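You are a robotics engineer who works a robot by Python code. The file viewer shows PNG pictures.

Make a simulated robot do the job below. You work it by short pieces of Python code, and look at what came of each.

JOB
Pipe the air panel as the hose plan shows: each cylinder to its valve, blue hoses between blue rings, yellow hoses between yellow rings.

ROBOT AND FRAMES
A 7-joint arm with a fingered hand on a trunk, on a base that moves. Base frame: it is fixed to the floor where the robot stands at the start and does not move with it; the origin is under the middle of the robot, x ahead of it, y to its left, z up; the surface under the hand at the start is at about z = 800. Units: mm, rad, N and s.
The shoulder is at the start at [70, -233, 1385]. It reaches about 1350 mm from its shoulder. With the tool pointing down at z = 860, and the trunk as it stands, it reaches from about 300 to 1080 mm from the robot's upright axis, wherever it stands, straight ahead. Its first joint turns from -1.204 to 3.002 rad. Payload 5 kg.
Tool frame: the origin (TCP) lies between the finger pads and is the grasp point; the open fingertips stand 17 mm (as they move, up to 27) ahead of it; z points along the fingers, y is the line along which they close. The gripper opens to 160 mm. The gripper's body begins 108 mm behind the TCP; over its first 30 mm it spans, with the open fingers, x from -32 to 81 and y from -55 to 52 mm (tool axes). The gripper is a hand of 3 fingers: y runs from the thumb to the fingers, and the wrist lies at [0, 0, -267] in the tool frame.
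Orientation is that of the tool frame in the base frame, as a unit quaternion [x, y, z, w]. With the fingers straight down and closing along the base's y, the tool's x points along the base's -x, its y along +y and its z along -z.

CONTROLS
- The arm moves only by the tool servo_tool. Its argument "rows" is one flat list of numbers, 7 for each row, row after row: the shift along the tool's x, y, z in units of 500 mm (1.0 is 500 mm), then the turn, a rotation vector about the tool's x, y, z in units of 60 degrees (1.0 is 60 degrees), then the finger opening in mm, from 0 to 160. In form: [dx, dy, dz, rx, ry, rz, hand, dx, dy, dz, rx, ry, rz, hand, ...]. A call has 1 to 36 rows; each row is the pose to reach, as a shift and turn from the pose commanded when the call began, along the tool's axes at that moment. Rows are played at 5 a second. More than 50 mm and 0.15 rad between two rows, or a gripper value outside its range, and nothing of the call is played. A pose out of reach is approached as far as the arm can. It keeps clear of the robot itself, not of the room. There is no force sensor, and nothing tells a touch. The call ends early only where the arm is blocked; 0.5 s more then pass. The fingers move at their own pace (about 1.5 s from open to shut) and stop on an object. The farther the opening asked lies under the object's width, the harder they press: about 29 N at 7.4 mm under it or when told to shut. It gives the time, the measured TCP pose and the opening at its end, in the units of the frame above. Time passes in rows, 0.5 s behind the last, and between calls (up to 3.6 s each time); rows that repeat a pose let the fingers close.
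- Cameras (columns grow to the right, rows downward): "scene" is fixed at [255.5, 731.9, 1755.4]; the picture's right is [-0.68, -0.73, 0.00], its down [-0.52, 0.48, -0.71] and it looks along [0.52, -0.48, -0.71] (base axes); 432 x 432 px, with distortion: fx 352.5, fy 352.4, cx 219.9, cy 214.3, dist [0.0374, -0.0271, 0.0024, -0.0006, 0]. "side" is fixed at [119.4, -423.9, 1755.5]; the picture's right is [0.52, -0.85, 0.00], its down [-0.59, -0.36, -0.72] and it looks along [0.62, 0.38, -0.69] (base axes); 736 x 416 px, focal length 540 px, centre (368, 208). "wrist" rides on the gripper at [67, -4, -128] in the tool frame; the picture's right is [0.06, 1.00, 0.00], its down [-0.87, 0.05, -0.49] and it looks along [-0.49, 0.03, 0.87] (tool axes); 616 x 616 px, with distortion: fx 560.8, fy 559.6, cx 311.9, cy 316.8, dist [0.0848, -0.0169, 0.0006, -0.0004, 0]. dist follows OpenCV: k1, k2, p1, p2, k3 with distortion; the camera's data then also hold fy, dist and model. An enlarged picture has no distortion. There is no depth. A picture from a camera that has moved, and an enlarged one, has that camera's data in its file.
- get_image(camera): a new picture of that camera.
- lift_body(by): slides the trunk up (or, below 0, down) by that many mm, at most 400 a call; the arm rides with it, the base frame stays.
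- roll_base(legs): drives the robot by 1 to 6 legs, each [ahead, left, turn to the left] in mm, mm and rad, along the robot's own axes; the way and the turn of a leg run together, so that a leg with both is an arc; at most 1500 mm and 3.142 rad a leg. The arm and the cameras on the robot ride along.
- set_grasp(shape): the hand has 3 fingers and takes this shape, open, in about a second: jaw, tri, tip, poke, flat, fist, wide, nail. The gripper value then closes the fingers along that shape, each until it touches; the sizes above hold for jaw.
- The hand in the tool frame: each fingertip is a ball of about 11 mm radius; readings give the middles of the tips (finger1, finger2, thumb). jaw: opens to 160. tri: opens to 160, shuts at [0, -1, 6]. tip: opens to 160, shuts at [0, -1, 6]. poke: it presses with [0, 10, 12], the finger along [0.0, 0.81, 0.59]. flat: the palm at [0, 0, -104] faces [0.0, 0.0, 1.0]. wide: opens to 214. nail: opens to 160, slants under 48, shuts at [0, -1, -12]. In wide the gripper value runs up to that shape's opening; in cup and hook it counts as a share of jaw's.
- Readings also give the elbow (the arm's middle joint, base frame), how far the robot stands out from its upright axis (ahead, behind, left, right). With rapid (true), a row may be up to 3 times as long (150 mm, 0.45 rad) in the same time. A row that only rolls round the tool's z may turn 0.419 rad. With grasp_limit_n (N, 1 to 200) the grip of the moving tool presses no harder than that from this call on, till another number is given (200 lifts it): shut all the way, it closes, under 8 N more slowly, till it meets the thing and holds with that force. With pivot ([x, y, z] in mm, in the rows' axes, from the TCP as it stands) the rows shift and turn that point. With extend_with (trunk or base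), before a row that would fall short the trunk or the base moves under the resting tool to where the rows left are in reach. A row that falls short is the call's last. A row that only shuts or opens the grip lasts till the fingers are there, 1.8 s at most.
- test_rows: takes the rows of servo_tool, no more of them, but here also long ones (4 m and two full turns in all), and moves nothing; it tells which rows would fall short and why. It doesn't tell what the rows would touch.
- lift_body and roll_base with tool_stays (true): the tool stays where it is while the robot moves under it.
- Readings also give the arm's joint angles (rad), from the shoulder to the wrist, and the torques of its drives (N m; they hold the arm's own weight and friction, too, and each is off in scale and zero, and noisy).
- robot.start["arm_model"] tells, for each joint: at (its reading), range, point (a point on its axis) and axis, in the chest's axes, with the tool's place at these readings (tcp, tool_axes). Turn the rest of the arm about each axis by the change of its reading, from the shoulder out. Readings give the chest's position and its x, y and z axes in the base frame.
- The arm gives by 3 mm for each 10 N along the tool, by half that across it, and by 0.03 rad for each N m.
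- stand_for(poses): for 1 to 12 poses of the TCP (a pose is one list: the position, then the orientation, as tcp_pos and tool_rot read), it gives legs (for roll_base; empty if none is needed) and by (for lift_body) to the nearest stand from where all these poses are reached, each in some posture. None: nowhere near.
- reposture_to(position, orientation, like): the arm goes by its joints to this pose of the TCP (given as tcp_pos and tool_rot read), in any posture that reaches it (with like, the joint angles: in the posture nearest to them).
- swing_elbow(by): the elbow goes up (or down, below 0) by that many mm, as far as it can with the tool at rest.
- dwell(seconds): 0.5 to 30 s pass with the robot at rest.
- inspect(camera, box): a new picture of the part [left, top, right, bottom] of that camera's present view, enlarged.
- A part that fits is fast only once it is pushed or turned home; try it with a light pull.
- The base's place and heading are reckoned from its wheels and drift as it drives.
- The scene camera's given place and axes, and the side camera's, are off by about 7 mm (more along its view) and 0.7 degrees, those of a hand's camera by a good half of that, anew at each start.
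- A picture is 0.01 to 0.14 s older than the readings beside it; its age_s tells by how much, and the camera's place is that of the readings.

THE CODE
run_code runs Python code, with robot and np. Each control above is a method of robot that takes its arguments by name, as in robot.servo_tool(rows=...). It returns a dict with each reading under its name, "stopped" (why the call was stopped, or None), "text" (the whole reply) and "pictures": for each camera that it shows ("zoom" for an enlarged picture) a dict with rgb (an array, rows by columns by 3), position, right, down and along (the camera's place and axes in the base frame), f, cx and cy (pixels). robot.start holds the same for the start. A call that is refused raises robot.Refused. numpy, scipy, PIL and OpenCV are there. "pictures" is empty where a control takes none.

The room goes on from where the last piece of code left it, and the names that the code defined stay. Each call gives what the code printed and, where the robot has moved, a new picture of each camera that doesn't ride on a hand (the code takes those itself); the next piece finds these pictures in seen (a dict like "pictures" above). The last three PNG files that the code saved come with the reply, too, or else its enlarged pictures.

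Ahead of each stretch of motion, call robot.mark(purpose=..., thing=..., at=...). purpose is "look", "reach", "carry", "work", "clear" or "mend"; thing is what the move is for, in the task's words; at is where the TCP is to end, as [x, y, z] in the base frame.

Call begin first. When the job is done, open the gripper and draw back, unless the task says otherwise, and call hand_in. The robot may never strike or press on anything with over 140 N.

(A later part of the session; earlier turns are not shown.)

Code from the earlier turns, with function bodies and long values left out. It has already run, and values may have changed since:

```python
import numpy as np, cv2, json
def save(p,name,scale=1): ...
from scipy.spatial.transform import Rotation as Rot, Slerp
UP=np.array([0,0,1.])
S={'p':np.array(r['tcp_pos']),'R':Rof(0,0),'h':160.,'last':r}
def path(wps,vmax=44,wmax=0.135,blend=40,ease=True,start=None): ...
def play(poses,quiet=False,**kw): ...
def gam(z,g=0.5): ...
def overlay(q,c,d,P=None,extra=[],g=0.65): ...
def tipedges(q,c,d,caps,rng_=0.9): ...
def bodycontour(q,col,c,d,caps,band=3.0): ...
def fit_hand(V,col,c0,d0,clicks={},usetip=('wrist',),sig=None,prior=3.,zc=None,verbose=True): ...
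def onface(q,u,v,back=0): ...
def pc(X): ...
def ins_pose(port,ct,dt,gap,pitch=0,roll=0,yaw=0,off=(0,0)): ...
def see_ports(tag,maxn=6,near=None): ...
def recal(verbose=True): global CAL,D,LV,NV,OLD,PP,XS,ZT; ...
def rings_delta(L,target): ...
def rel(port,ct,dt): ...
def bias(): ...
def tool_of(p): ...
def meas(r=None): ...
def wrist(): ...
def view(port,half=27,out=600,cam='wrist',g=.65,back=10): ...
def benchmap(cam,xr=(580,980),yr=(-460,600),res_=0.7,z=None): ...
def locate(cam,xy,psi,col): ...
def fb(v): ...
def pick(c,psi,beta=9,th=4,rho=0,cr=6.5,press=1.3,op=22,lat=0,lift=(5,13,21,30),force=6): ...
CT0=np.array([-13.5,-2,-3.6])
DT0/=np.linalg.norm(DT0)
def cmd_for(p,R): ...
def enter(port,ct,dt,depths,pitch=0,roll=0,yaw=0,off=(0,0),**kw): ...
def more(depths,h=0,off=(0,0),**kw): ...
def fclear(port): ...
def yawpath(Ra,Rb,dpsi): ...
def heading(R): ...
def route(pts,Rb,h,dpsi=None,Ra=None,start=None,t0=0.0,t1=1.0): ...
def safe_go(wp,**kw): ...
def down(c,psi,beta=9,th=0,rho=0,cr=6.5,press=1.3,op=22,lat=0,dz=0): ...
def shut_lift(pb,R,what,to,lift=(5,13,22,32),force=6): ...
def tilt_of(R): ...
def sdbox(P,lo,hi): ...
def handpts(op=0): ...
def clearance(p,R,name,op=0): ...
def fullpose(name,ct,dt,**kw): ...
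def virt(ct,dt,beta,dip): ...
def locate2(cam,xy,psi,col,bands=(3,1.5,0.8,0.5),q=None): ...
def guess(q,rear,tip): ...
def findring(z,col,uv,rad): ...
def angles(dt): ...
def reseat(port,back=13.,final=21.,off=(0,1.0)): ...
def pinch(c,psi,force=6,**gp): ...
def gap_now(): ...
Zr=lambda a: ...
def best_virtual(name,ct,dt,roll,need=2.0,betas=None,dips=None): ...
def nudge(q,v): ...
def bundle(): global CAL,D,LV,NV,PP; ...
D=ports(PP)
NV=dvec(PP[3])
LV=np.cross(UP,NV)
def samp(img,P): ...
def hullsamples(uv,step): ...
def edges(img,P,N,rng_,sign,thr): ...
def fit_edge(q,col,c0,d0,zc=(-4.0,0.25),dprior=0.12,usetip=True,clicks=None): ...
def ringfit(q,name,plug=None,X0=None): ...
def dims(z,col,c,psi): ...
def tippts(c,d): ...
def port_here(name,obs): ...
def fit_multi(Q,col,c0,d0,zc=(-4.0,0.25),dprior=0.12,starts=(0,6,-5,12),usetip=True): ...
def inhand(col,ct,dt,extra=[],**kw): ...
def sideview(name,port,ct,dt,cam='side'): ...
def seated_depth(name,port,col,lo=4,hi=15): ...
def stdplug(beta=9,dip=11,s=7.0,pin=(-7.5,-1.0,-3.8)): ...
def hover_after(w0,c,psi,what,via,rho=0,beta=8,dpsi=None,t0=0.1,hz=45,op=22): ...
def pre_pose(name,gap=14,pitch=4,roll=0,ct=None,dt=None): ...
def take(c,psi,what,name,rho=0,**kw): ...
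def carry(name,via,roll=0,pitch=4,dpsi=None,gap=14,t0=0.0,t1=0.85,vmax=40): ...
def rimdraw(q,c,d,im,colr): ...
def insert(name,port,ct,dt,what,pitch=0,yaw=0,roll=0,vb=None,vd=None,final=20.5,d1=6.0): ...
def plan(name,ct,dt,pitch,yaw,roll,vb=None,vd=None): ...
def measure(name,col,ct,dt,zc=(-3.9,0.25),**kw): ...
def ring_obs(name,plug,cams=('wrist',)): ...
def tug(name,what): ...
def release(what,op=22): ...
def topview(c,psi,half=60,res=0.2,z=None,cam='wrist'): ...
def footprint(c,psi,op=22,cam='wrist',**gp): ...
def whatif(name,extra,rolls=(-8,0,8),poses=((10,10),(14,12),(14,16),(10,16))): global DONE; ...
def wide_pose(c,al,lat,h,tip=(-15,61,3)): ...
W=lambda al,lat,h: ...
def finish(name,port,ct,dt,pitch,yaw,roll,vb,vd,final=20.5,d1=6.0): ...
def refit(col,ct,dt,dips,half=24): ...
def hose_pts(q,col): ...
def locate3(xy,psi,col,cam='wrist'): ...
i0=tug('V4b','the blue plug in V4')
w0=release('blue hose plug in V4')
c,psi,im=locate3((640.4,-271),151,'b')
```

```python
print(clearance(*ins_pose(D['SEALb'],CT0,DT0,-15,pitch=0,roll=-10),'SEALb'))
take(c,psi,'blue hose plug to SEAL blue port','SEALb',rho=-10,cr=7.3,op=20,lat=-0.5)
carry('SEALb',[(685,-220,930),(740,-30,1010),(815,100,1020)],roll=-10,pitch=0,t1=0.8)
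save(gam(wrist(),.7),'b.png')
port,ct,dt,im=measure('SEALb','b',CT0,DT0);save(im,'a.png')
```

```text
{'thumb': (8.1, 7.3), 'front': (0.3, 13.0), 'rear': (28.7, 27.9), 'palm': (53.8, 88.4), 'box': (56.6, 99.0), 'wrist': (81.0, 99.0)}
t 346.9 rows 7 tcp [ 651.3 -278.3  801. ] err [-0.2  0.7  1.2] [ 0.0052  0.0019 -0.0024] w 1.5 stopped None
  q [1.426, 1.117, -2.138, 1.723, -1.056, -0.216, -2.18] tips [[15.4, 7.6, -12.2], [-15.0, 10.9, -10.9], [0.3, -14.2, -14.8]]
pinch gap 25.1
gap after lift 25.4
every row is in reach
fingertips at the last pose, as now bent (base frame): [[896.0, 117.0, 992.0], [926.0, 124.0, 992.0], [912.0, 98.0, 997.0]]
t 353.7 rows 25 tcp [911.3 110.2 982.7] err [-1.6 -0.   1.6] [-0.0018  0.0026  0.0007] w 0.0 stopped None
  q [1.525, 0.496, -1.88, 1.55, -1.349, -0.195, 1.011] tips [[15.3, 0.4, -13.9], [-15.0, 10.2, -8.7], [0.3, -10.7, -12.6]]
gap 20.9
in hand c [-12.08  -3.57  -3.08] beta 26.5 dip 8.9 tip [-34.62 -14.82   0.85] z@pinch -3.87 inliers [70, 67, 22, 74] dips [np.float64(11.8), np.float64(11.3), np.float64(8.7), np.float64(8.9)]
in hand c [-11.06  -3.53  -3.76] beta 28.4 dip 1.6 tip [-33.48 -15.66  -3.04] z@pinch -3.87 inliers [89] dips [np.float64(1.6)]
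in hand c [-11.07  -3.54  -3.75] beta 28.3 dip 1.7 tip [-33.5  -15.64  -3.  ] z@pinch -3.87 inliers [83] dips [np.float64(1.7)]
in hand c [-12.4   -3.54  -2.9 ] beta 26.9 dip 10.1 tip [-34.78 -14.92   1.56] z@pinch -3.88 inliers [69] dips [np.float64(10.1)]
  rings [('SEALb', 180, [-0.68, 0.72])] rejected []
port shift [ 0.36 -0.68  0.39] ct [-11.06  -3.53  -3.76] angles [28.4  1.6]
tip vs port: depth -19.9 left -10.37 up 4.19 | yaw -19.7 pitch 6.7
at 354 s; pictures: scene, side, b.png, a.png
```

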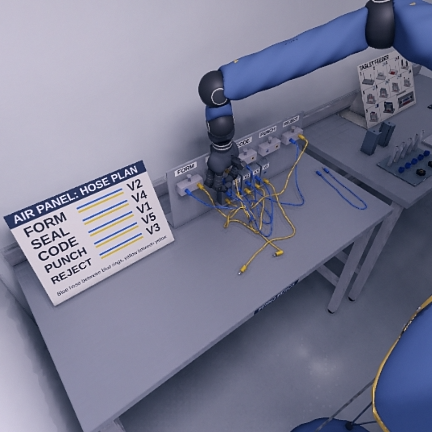

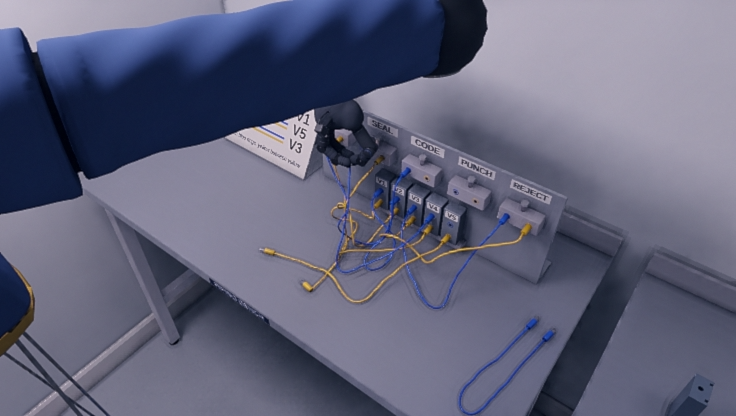

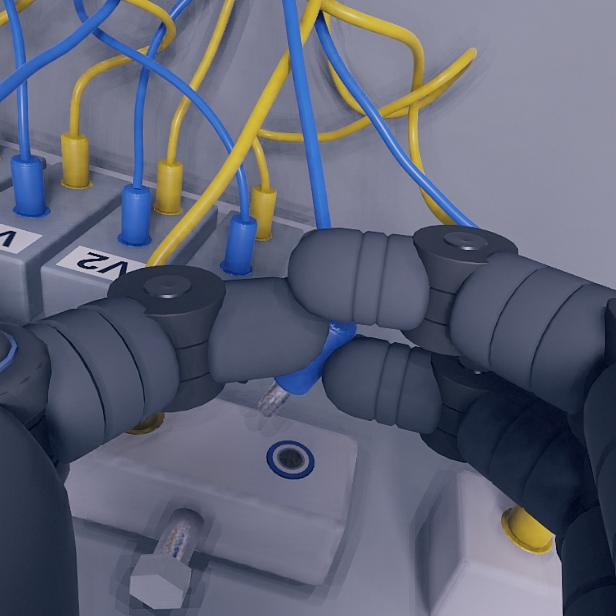

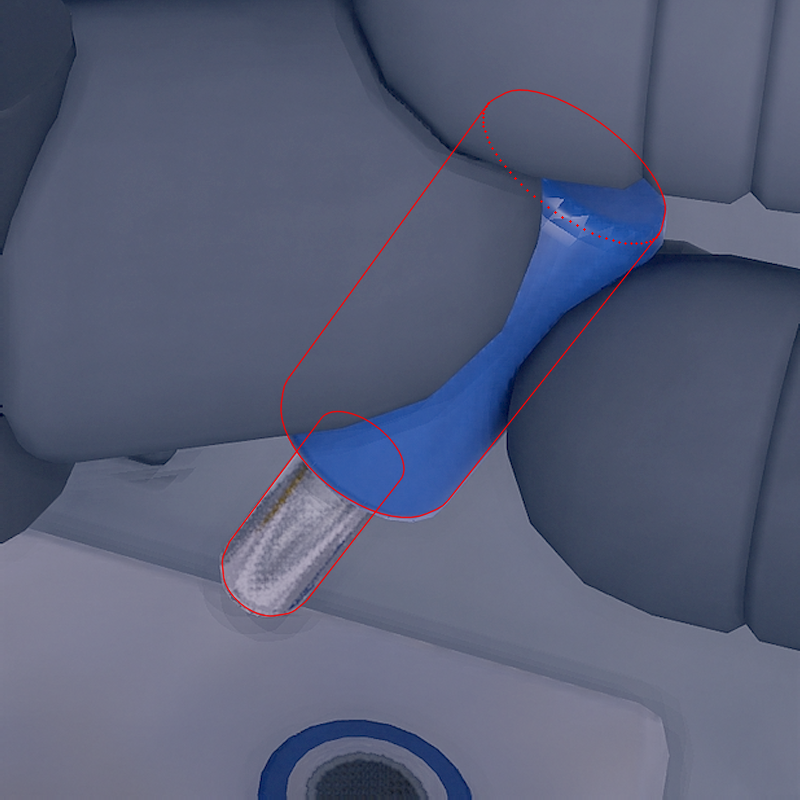

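```python
for pit,yw,rl in ((0,0,-10),(3,-3,-10),(5,-4,-10),(5,-6,-10),(5,-4,-13),(7,-4,-12)):
    print(pit,yw,rl,{k:v for k,v in clearance(*ins_pose(D['SEALb'],ct,dt,-7,pitch=pit,yaw=yw,roll=rl),'SEALb').items() if k in('thumb','front')})
for vb,vd in ((24,14),(22,16),(20,14),(20,17),(18,14),(24,19),(17,12)):
  for rl in (-10,-13):
    cv,dv=virt(ct,dt,vb,vd);print(vb,vd,rl,{k:v for k,v in clearance(*ins_pose(D['SEALb'],cv,dv,-15,roll=rl),'SEALb').items() if k in('thumb','front')})
qs=sideview('SEALb',port,ct,dt)
if qs is not None:
    c2,d2,im,V=inhand('b',ct,dt,extra=[qs],zc=(-3.9,0.4),starts=(0,));rel(port,c2,d2);save(im,'a.png')
```

```text
0 0 -10 {'thumb': (0.4, 8.9), 'front': (10.9, 17.3)}
3 -3 -10 {'thumb': (2.8, 8.8), 'front': (10.2, 13.8)}
5 -4 -10 {'thumb': (4.0, 8.5), 'front': (10.0, 12.2)}
5 -6 -10 {'thumb': (5.1, 9.1), 'front': (9.4, 10.5)}
5 -4 -13 {'thumb': (4.5, 10.5), 'front': (9.9, 10.0)}
7 -4 -12 {'thumb': (5.1, 9.3), 'front': (10.0, 10.0)}
24 14 -10 {'thumb': (-1.2, 5.9), 'front': (3.4, 17.2)}
24 14 -13 {'thumb': (-1.2, 7.9), 'front': (3.4, 15.1)}
22 16 -10 {'thumb': (0.6, 5.4), 'front': (3.2, 16.8)}
22 16 -13 {'thumb': (0.6, 7.5), 'front': (3.2, 14.7)}
20 14 -10 {'thumb': (1.2, 5.9), 'front': (2.4, 15.7)}
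20 14 -13 {'thumb': (1.2, 8.0), 'front': (2.4, 13.4)}
20 17 -10 {'thumb': (2.1, 5.2), 'front': (2.9, 16.2)}
20 17 -13 {'thumb': (2.1, 7.3), 'front': (2.9, 14.1)}
18 14 -10 {'thumb': (2.4, 5.9), 'front': (1.9, 15.2)}
18 14 -13 {'thumb': (2.4, 8.0), 'front': (1.9, 12.7)}
24 19 -10 {'thumb': (0.4, 4.6), 'front': (4.1, 18.2)}
24 19 -13 {'thumb': (0.4, 6.7), 'front': (4.1, 16.2)}
17 12 -10 {'thumb': (2.4, 6.4), 'front': (1.4, 14.7)}
17 12 -13 {'thumb': (2.5, 8.4), 'front': (1.4, 12.0)}
  no ring in side None
at 354 s; pictures: 1387_zoom.png
```

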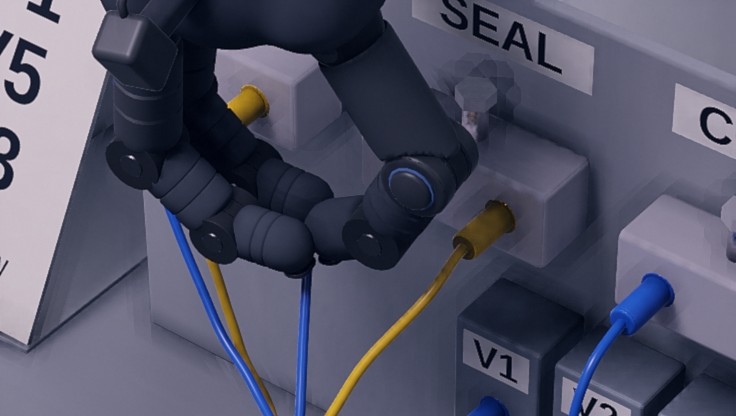

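```python
pit,yw,rl=4,-4,-11
p1,R1=cmd_for(*ins_pose(port,ct,dt,5,pitch=pit,yaw=yw,roll=rl,off=(0.04*yw,0.04*pit+0.3)))
ps=path([(p1-NV*7,R1,0),(p1,R1,0)],vmax=8,wmax=0.11,blend=3);print(len(ps));play(ps)
port,ct,dt,im=measure('SEALb','b',ct,dt,starts=(0,));save(im,'a.png')
qs=sideview('SEALb',port,ct,dt)
if qs is not None:
    c2,d2,im,V=inhand('b',ct,dt,extra=[qs],zc=(-3.9,0.4),starts=(0,));rel(port,c2,d2);save(im,'b.png')
```

```text
5
t 355.2 rows 5 tcp [926.6 109.1 980.1] err [ 0.5 -0.2  0.8] [ 0.0014  0.0018 -0.0015] w 0.0 stopped None
  q [1.599, 0.445, -2.018, 1.51, -1.265, -0.106, 0.74] tips [[15.6, 0.6, -14.7], [-15.0, 10.2, -8.7], [-0.1, -9.6, -12.3]]
in hand c [-11.12  -3.04  -3.81] beta 30.1 dip 1.0 tip [-33.18 -15.82  -3.37] z@pinch -3.88 inliers [101] dips [np.float64(1.0)]
in hand c [-11.14  -3.05  -3.81] beta 30.0 dip 1.0 tip [-33.21 -15.82  -3.35] z@pinch -3.88 inliers [104] dips [np.float64(1.0)]
in hand c [-11.14  -3.05  -3.81] beta 30.0 dip 1.0 tip [-33.21 -15.82  -3.36] z@pinch -3.88 inliers [107] dips [np.float64(1.0)]
in hand c [-11.15  -3.05  -3.8 ] beta 30.0 dip 1.1 tip [-33.22 -15.82  -3.32] z@pinch -3.88 inliers [105] dips [np.float64(1.1)]
  rings [('SEALb', 144, [0.86, 1.22])] rejected []
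port shift [0.33 0.89 0.85] ct [-11.14  -3.05  -3.81] angles [30.  1.]
tip vs port: depth -3.9 left -0.84 up -0.13 | yaw -5.5 pitch 4.8
  no ring in side None
at 355 s; pictures: scene, side, a.png
```

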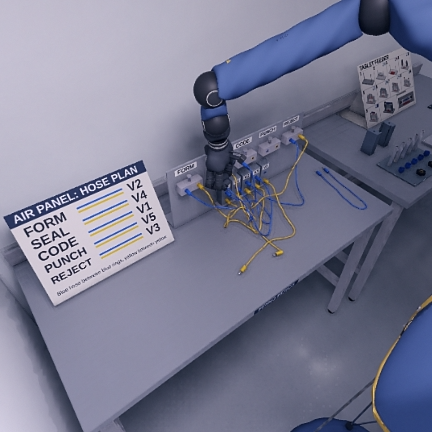

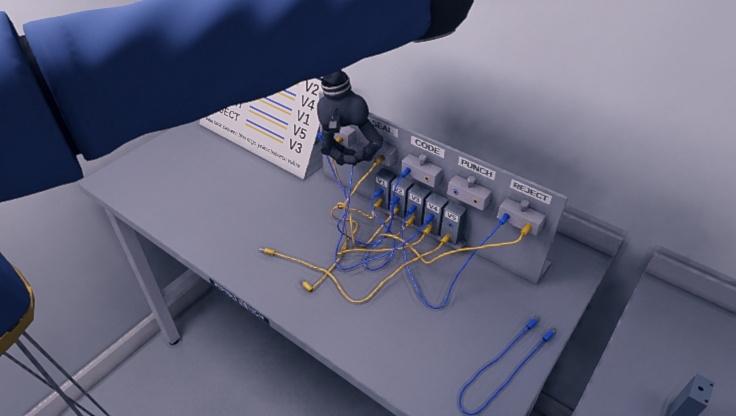

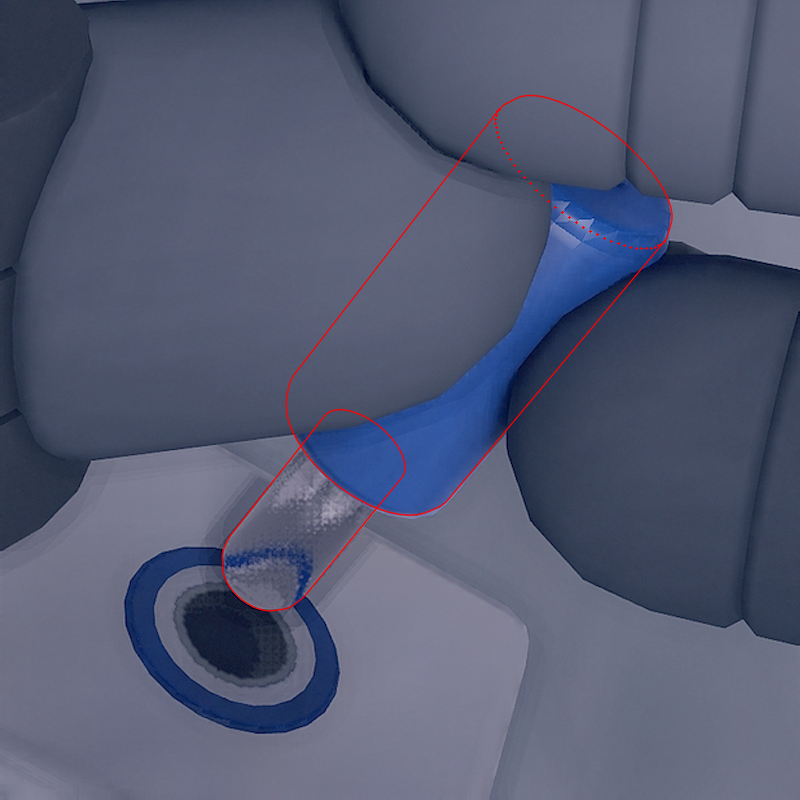

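```python
pit,yw=4.8,-5.5
robot.mark(purpose='work',thing='blue hose plug into SEAL blue port',at=(S['p']+NV*18).round().tolist())
enter(port,ct,dt,(-1.5,1.5,4.5),pitch=pit,yaw=yw,roll=rl,off=(0,0.25));rel(port,ct,dt);save(view(port,half=22),'a.png')
```

```text
t 356.3 rows 3 tcp [933.3 110.2 981. ] err [-1.2  0.8  1.3] [ 0.0027 -0.0007  0.0038] w 0.0 stopped None
  q [1.597, 0.426, -2.021, 1.482, -1.276, -0.103, 0.731] tips [[15.6, 0.6, -14.7], [-14.9, 12.1, -9.4], [-0.1, -9.6, -12.3]]
  dtorque [ 2.  -1.6 -0.4 -2.6  0.3 -1.  -0.1]
tip vs port: depth 2.8 left -1.05 up 0.75 | yaw -5.4 pitch 5.0
at 356 s; pictures: scene, side, a.png
```

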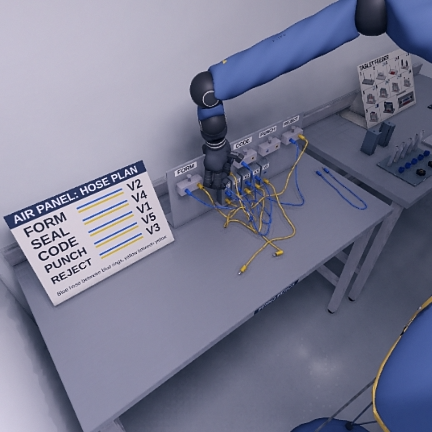

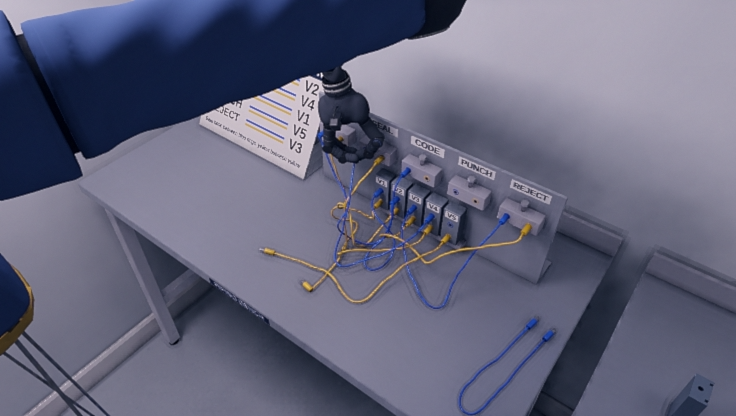

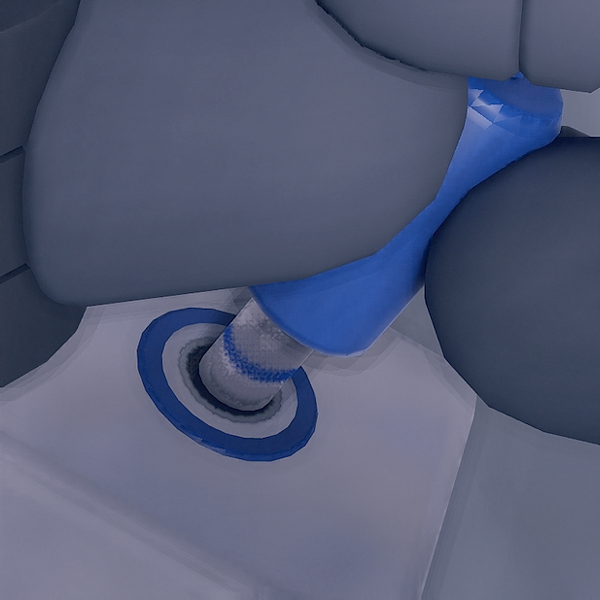

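```python
def pivot_home(port,ct,dt,pit,yw,rl,vb,vd,off0=(0,0),seq=((.1,6.5),(.4,7.3),(.7,8),(1,8.5),(1,12.5),(1,16.5),(1,21))):
    cv,dv=virt(ct,dt,vb,vd)
    pA,RA_=S['ins'];pm0_,Rm0_=ins_pose(port,ct,dt,0,pitch=pit,roll=rl,yaw=yw,off=off0);pn,Rn=ins_pose(port,cv,dv,0,roll=rl,off=(0,0.3))
    pB=pA+(pn-pm0_);RB_=(Rn@Rm0_.T)@RA_;sl=Slerp([0,1],Rot.from_matrix([RA_,RB_]))
    r=play([(pA+(pB-pA)*t+NV*k,sl(t).as_matrix(),0) for t,k in seq]);S['ins']=(pB,RB_)
    print('  dtorque',(np.array(r['joint torques'])-S['tq0']).round(1));rel(port,cv,dv);fclear(port)
    save(np.hstack([view(port,half=22),view(port,half=14,back=4)]),'a.png')
pivot_home(port,ct,dt,pit,yw,rl,20,17,off0=(0,0.25))
```

```text
t 358.2 rows 7 tcp [946.1 105.4 980.4] err [-5.4 -0.5 -0.1] [0.0018 0.0043 0.0011] w 0.0 stopped None
  q [1.581, 0.539, -2.0, 1.627, -1.112, -0.323, 0.801] tips [[14.3, 1.0, -13.7], [-15.0, 11.9, -9.0], [-0.2, -11.1, -11.9]]
  dtorque [ 2.5  1.2  5.8 -5.7  2.2 -3.8  0. ]
tip vs port: depth 16.7 left -0.60 up -1.13 | yaw -0.1 pitch -0.2
front finger to face 1.0
at 358 s; pictures: scene, side, a.png
```

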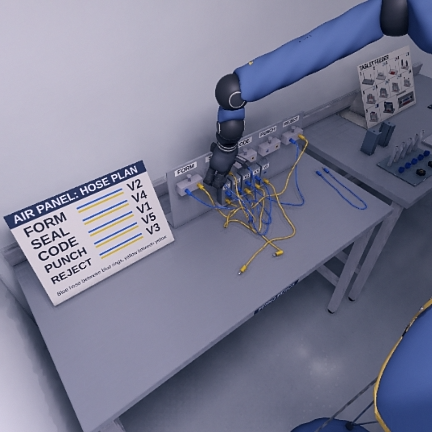

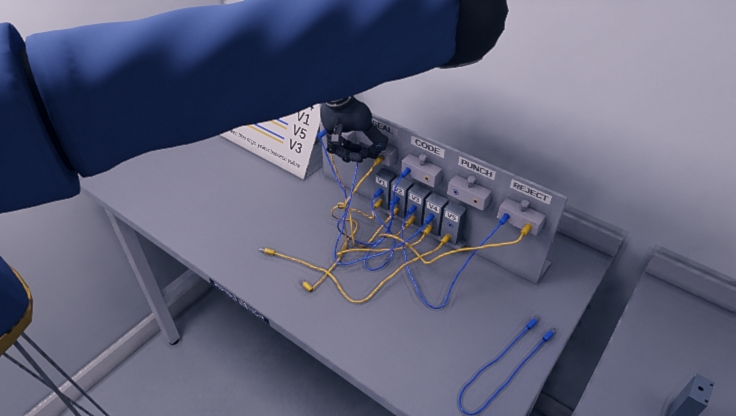

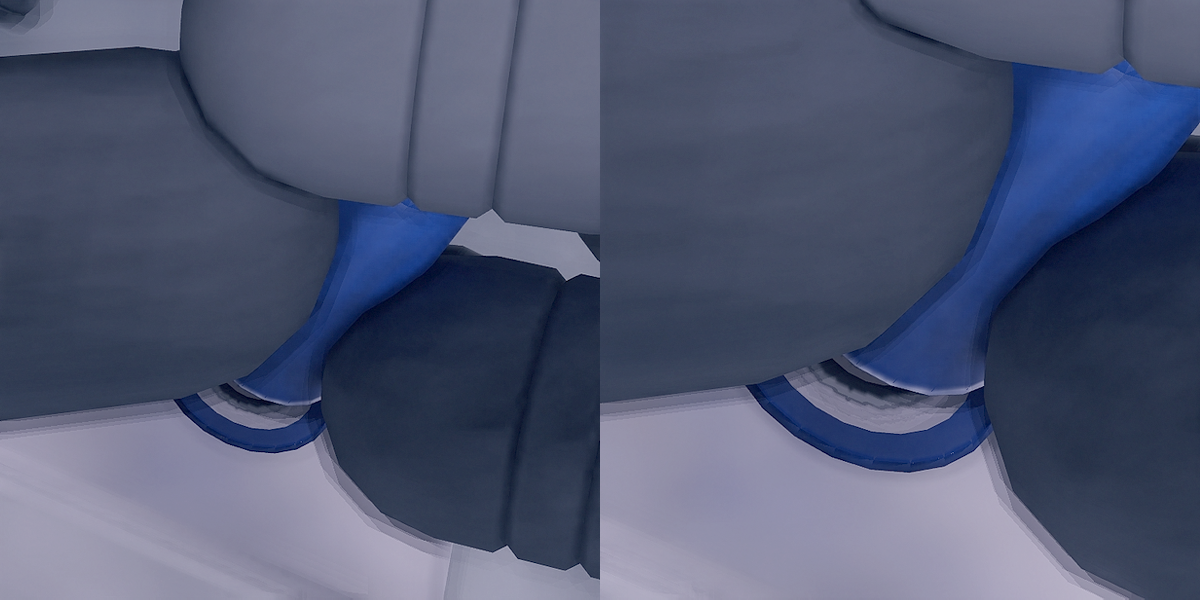

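```python
cv,dv=virt(ct,dt,20,17);cs,ds=stdplug(12,14,s=6.3)
pB,RB_=S['ins'];pn,Rn=ins_pose(port,cv,dv,0,roll=rl,off=(0,0.3));pn2,Rn2=ins_pose(port,cs,ds,0,roll=rl,off=(0,0.3))
pC=pB+(pn2-pn);RC=(Rn2@Rn.T)@RB_;sl=Slerp([0,1],Rot.from_matrix([RB_,RC]));ps=pB+NV*16.5;pe=pC+NV*10
print(clearance(*ins_pose(D['SEALb'],cs,ds,-14.5,roll=rl),'SEALb'))
play([(pB+NV*17.5,RB_,8),(ps,RB_,8),((ps+pe)/2,sl(.5).as_matrix(),8),(pe,RC,8)],quiet=True);S['ins']=(pC,RC)
rel(port,cs,ds);print(S['last']['fingertips']);save(np.hstack([view(port,half=22),view(port,half=14,back=4)]),'a.png')
```

```text
{'thumb': (8.7, 6.6), 'front': (3.2, 13.7), 'rear': (29.9, 32.5), 'palm': (65.5, 88.8), 'box': (71.0, 99.0), 'wrist': (95.3, 99.0)}
tip vs port: depth 10.5 left 0.35 up -0.82 | yaw 0.1 pitch 0.1
[[15.4, 16.2, -10.5], [-15.2, 14.5, -10.8], [0.2, -17.0, -12.3]]
at 359 s; pictures: scene, side, a.png
```

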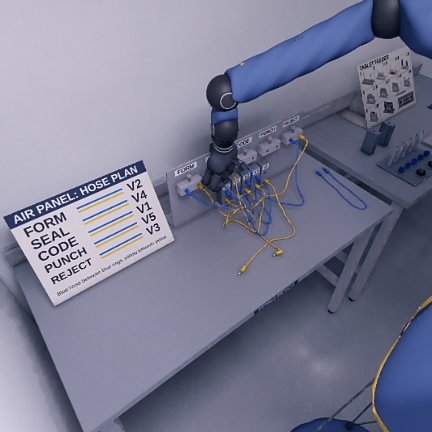

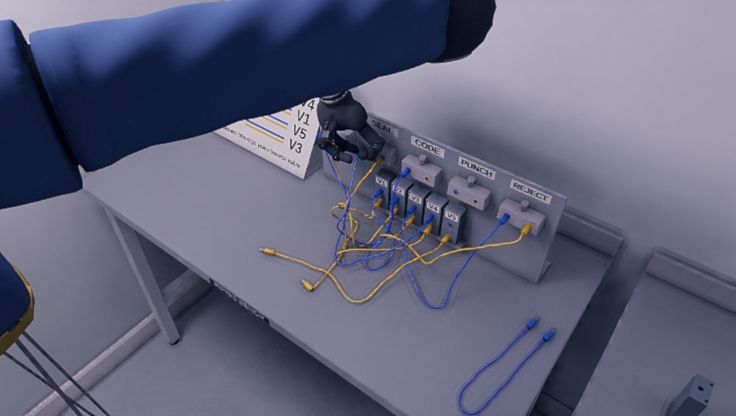

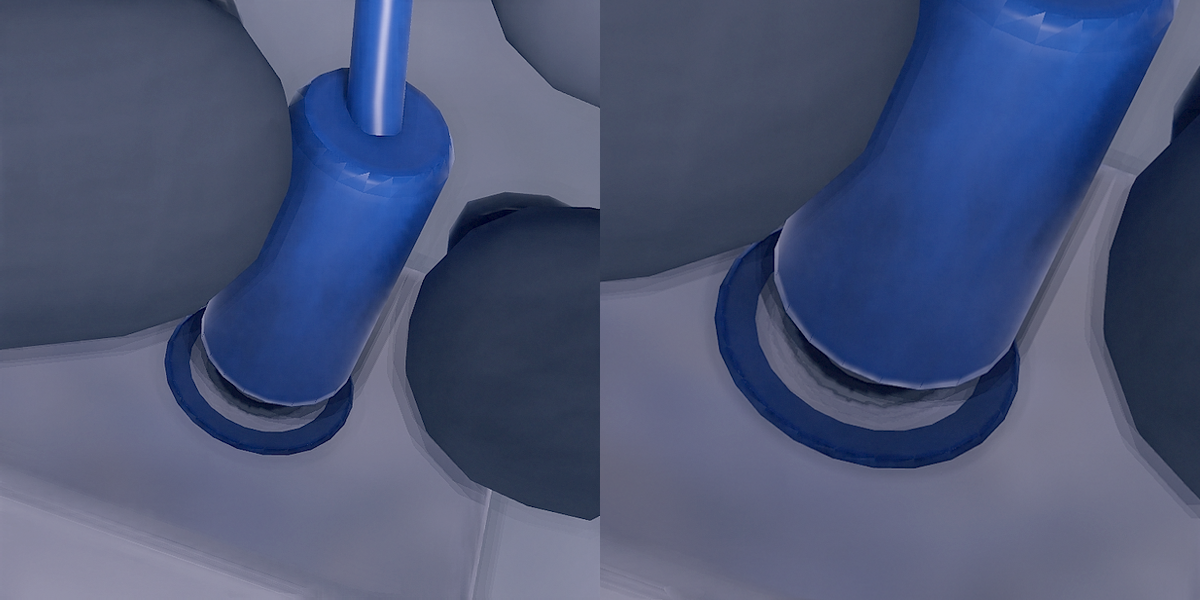

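```python
p0_,R0_=S['ins'];p0_=p0_+UP*0.5;S['ins']=(p0_,R0_);S['tq0']=np.array(S['last']['joint torques'])
r=play([(p0_+NV*10,R0_,0),(p0_+NV*10,R0_,0),(p0_+NV*13.5,R0_,0),(p0_+NV*17.5,R0_,0),(p0_+NV*21,R0_,0)])
print('  dtorque',(np.array(r['joint torques'])-S['tq0']).round(1));fclear(port)
save(np.hstack([view(port,half=22),view(port,half=14,back=4)]),'a.png')
```

```text
t 361.2 rows 5 tcp [945.2 105.8 980.6] err [-3.8 -1.1 -0.7] [-0.0039  0.004   0.0091] w 0.2 stopped None
  q [1.571, 0.503, -1.977, 1.578, -1.199, -0.29, 0.937] tips [[14.8, 1.0, -16.4], [-15.1, 13.3, -9.8], [-0.7, -10.8, -13.1]]
  dtorque [ 4.4 -1.6  5.6 -5.4  2.2 -2.6  0.2]
front finger to face -1.5
at 361 s; pictures: scene, side, a.png
```

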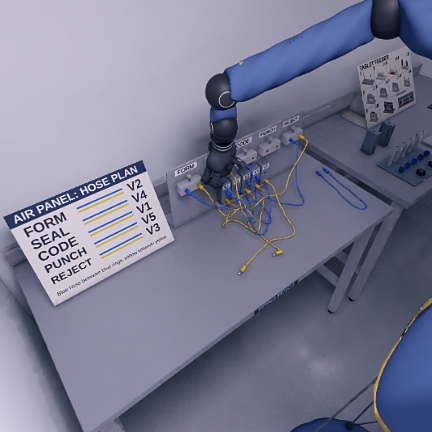

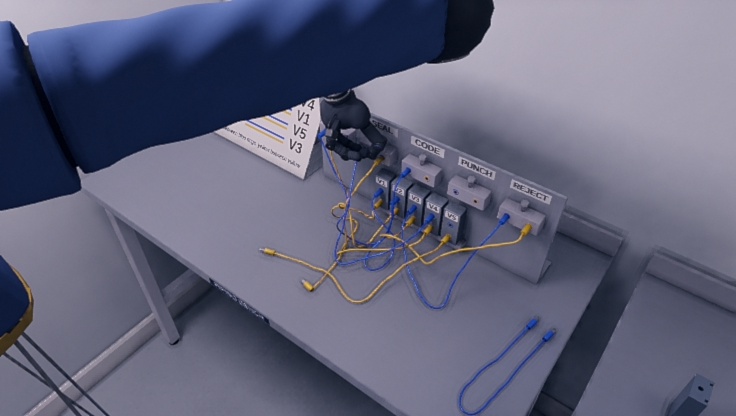

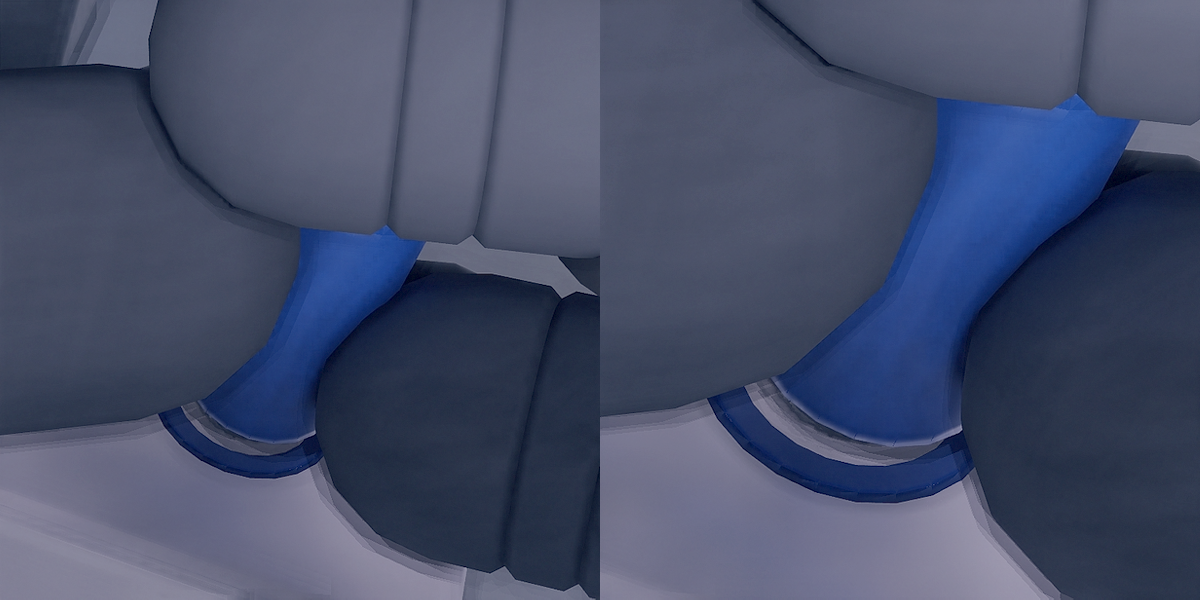

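```python
p0_,R0_=S['ins'];p0_=p0_-LV*0.6;S['ins']=(p0_-NV*4.5,R0_)
r=play([(p0_+NV*17,R0_,8),(p0_+NV*15.5,R0_,8),(p0_+NV*11,R0_,8),(p0_+NV*7,R0_,8),(p0_+NV*7,R0_,0),(p0_+NV*7,R0_,0),(p0_+NV*10.5,R0_,0),(p0_+NV*14,R0_,0),(p0_+NV*17,R0_,0)])
print('  dtorque',(np.array(r['joint torques'])-S['tq0']).round(1));fclear(port)
save(np.hstack([view(port,half=22),view(port,half=14,back=4)]),'a.png')
```

```text
t 364.2 rows 9 tcp [939.8 105.3 982.2] err [-5.2 -1.3  0.9] [-0.0008  0.0037  0.0012] w 0.2 stopped None
  q [1.567, 0.506, -1.97, 1.588, -1.208, -0.295, 0.949] tips [[14.8, 1.0, -16.4], [-14.9, 14.8, -9.0], [0.1, -9.8, -13.8]]
  dtorque [ 3.3 -0.8  6.5 -6.7  2.4 -3.1  0.3]
front finger to face 5.8
at 364 s; pictures: scene, side, a.png
```

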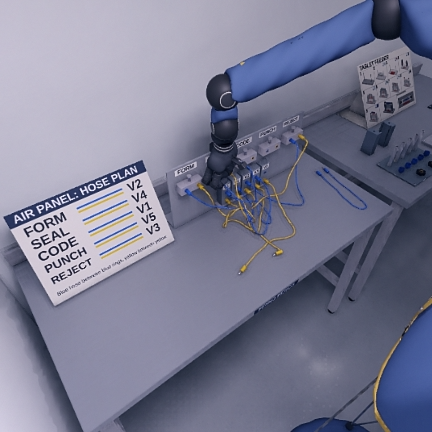

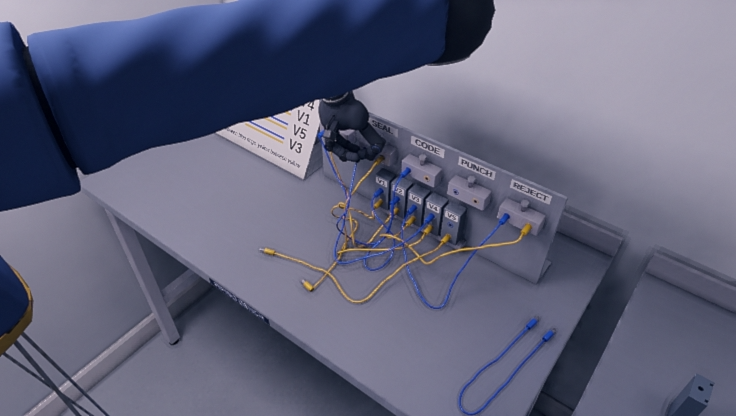

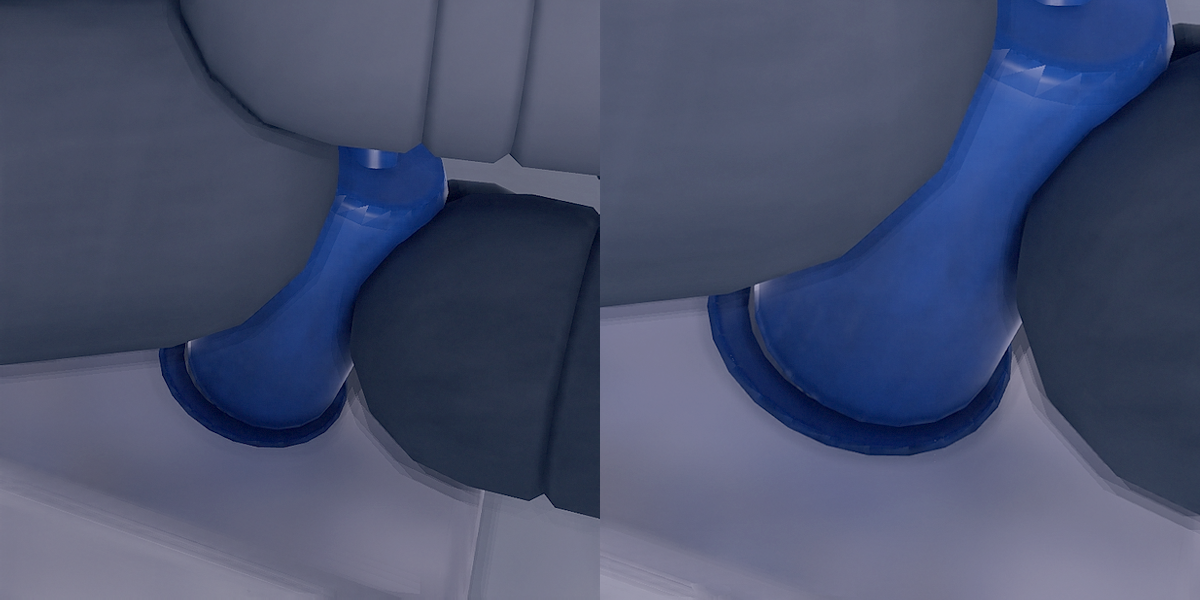

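```python
i0=tug('SEALb','the blue plug in SEAL')
c,psi,_=locate2('side',(850,-374),-10,'b')
w0=release('blue hose plug in SEAL')
hover_after(w0,c,psi,'blue hose for PUNCH-V5, first plug',[(845,70,1040),(780,-170,1030),(800,-365,925)],rho=8)
c,psi,im=locate2('wrist',c[:2],psi,'b');save(np.hstack([i0,cv2.resize(im,(600,600)),footprint(c,psi,rho=8,cr=7)]),'a.png')
save(benchmap('scene',xr=(580,980),yr=(-460,300),res_=0.6),'c.png')
```

```text
dtorque [-6.1 -1.5  0.7  2.4 -0.5  2.4  0. ]
side plug [ 849.  -374.9  806.2] psi -14.7 med res mm 0.04 125
every row is in reach
fingertips at the last pose, as now bent (base frame): [[823.0, -348.0, 853.0], [853.0, -351.0, 854.0], [832.0, -393.0, 861.0]]
t 370.5 rows 18 tcp [ 835.9 -373.   844.6] err [-0.5 -0.9  0.2] [ 0.0034 -0.0011  0.0003] w 21.5 stopped None
  q [1.454, 1.0, -2.114, 1.323, -0.951, -0.072, 0.49] tips [[15.2, 21.2, -11.0], [-15.6, 22.9, -12.4], [0.5, -22.9, -12.7]]
wrist plug [ 848.  -374.7  806.2] psi -14.7 med res mm 0.05 134
at 370 s; pictures: scene, side, a.png, c.png
```

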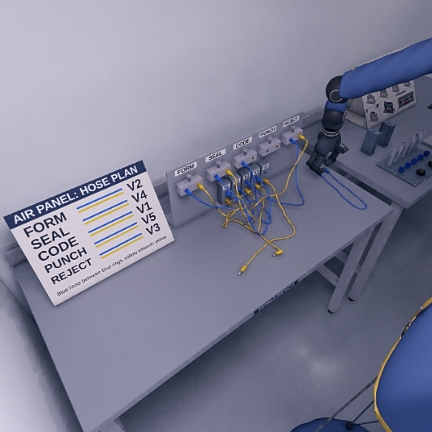

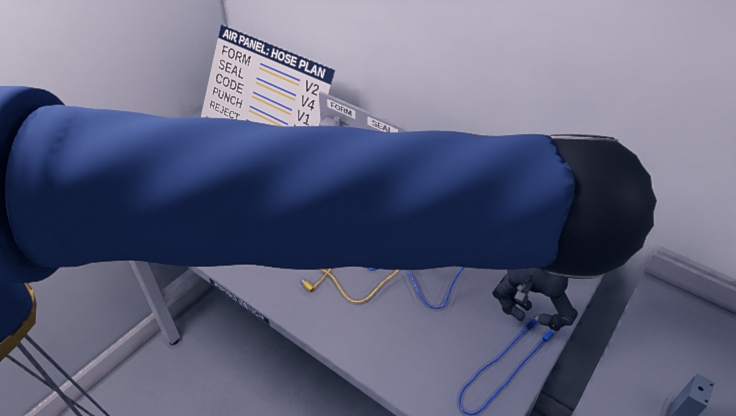

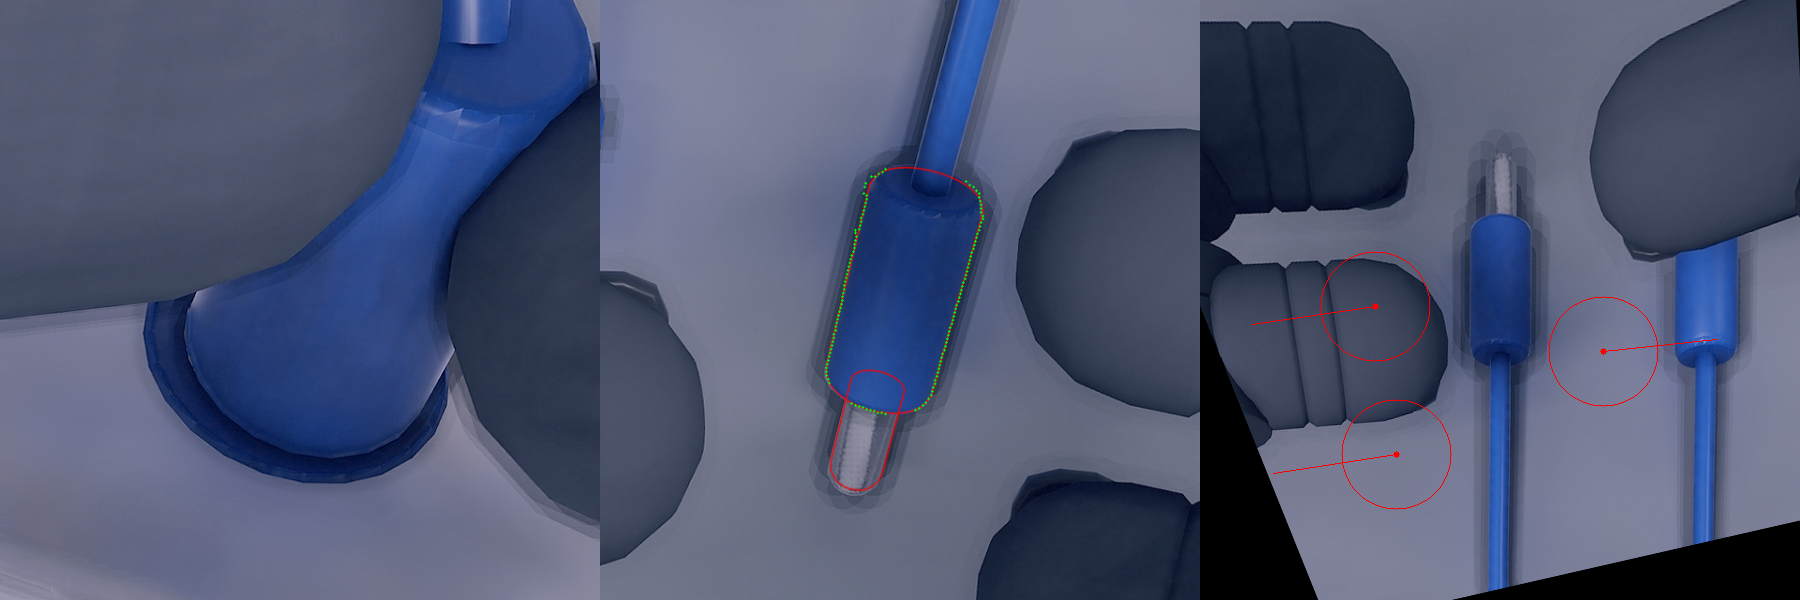

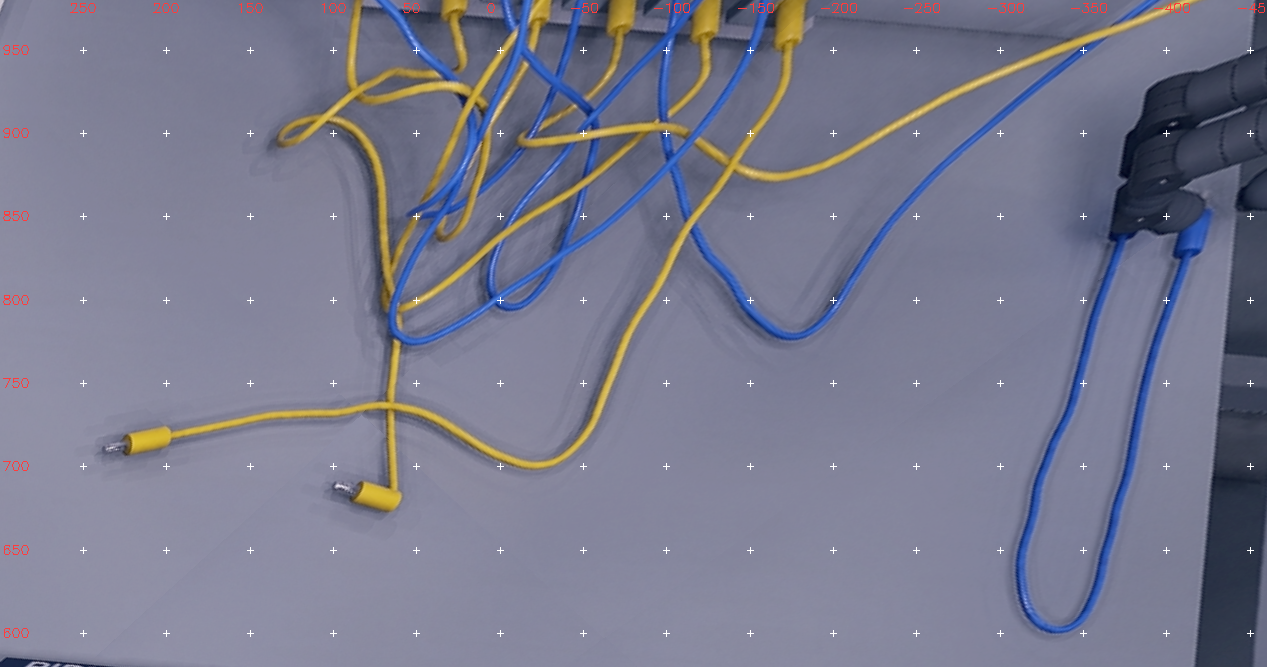

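```python
print(clearance(*ins_pose(D['V5b'],CT0,DT0,-15,pitch=5,roll=8),'V5b'))
take(c,psi,'blue hose plug to V5 blue port','V5b',rho=8,cr=6.6)
carry('V5b',[(815,-365,900),(797,-300,985),(800,-190,1005),(855,-132,955)],roll=8,pitch=5,t1=0.85,vmax=36)
save(gam(wrist(),.7),'b.png')
port,ct,dt,im=measure('V5b','b',CT0,DT0);save(im,'a.png')
```

```text
{'thumb': (10.5, 24.5), 'front': (1.1, 5.8), 'rear': (28.9, 17.7), 'palm': (6.1, 45.4), 'box': (1.2, 92.8), 'wrist': (26.0, 68.7)}
t 373.0 rows 7 tcp [ 837.5 -370.6  799.5] err [ 0.3  0.1 -0.5] [ 0.0034 -0.0011 -0.0004] w 2.2 stopped None
  q [1.381, 0.962, -2.105, 1.257, -0.897, -0.065, 0.482] tips [[14.6, 5.3, -12.2], [-14.6, 11.4, -11.6], [0.5, -17.0, -13.4]]
pinch gap 28.4
gap after lift 24.6
every row is in reach
fingertips at the last pose, as now bent (base frame): [[875.0, -125.0, 887.0], [904.0, -119.0, 893.0], [891.0, -144.0, 889.0]]
t 377.8 rows 15 tcp [ 892.8 -126.9  877.4] err [ 0.   0.5 -0.4] [-0.0012  0.0026 -0.0039] w 0.3 stopped None
  q [1.422, 0.942, -1.979, 1.546, -0.799, -0.08, 0.536] tips [[14.9, 1.3, -13.2], [-15.4, 10.0, -10.3], [0.3, -14.5, -11.8]]
gap 24.5
in hand c [-11.8   -3.48  -3.75] beta 10.9 dip 1.2 tip [-36.83  -8.32  -3.22] z@pinch -3.85 inliers [124, 124, 129, 125] dips [np.float64(1.2), np.float64(1.2), np.float64(1.2), np.float64(1.2)]
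in hand c [-11.8   -3.47  -3.76] beta 11.0 dip 1.2 tip [-36.83  -8.32  -3.22] z@pinch -3.85 inliers [126] dips [np.float64(1.2)]
in hand c [-11.79  -3.47  -3.77] beta 11.0 dip 1.2 tip [-36.81  -8.32  -3.24] z@pinch -3.86 inliers [124] dips [np.float64(1.2)]
in hand c [-11.8   -3.47  -3.76] beta 11.0 dip 1.3 tip [-36.83  -8.32  -3.2 ] z@pinch -3.85 inliers [128] dips [np.float64(1.3)]
  rings [('V5b', 180, [0.97, -0.25])] rejected []
port shift [ 0.08  0.98 -0.31] ct [-11.8   -3.47  -3.76] angles [11.   1.2]
tip vs port: depth -15.1 left -3.20 up 1.00 | yaw -4.0 pitch 8.8
at 378 s; pictures: scene, side, b.png, a.png
```

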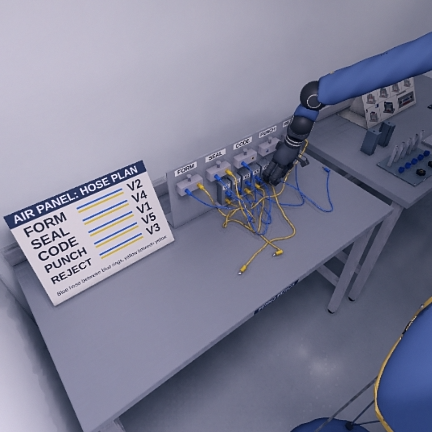

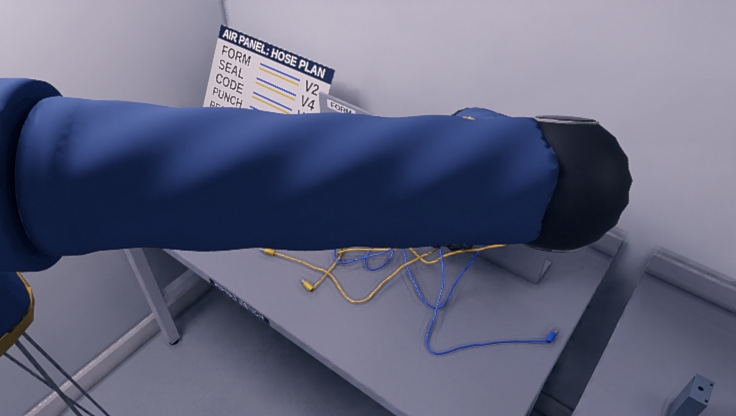

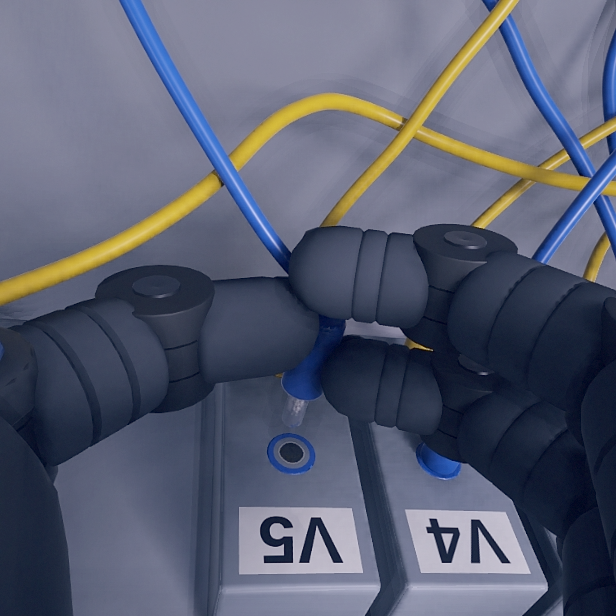

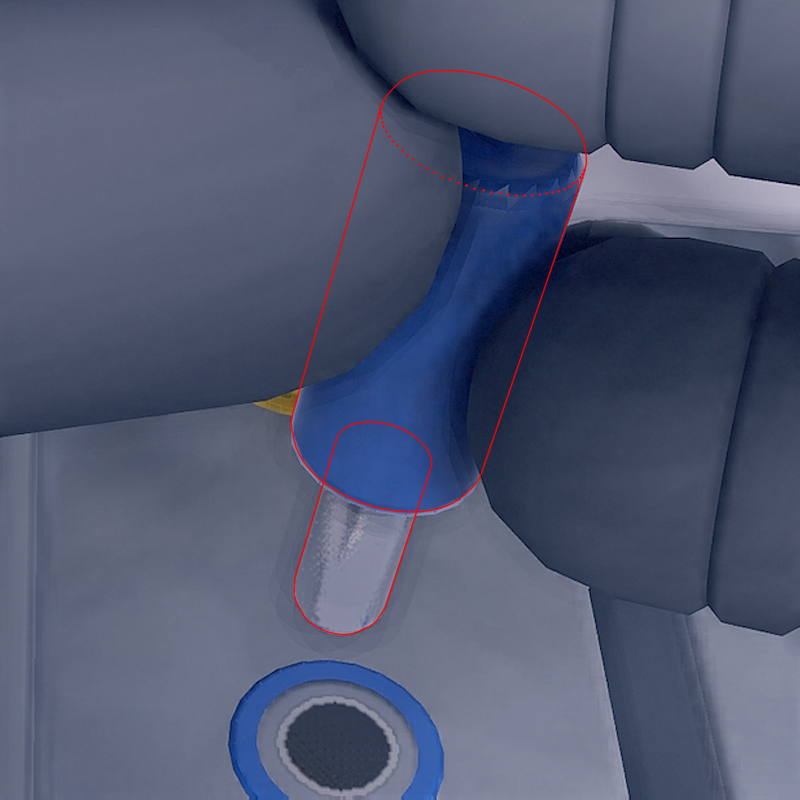

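```python
plan('V5b',ct,dt,8,0,8,14,13)
insert('V5b',port+UP*0.35,ct,dt,'blue hose plug into V5 blue port',pitch=8,yaw=0,roll=8,vb=14,vd=13,d1=5.5,final=21.5)
```

```text
entry {'thumb': (16.3, 24.0), 'front': (9.1, 3.6), 'rear': (36.3, 23.1), 'palm': (8.3, 49.1), 'box': (4.3, 97.3), 'wrist': (29.0, 71.6)}
home  {'thumb': (7.7, 26.8), 'front': (1.4, 8.6), 'rear': (27.8, 20.1), 'palm': (6.3, 44.4), 'box': (6.6, 93.2), 'wrist': (31.5, 66.0)}
t 379.0 rows 4 tcp [ 911.6 -127.6  878.4] err [-1.5  1.   0.4] [-0.0006  0.0021  0.0007] w 0.3 stopped None
  q [1.438, 0.899, -2.004, 1.477, -0.812, -0.024, 0.463] tips [[14.9, 1.3, -13.2], [-15.4, 10.0, -10.3], [0.3, -14.5, -11.8]]
  dtorque [ 2.4 -0.7 -0.1 -3.1  0.9 -0.7 -0.2]
tip vs port: depth 3.0 left -1.34 up 0.23 | yaw 0.4 pitch 8.0
t 380.3 rows 5 tcp [ 922.7 -129.8  879.9] err [-6.3  0.1 -1.9] [0.003  0.0019 0.0019] w 0.3 stopped None
  q [1.419, 0.927, -1.986, 1.485, -0.731, -0.031, 0.41] tips [[14.9, 1.3, -13.2], [-15.4, 10.0, -10.3], [0.2, -13.2, -12.2]]
  dtorque [10.6  0.6 10.  -5.1  3.7 -2.5  0. ]
tip vs port: depth 15.2 left -1.56 up -0.56 | yaw 0.6 pitch -0.2
front finger to face 0.7
at 380 s; pictures: scene, side, a.png
```

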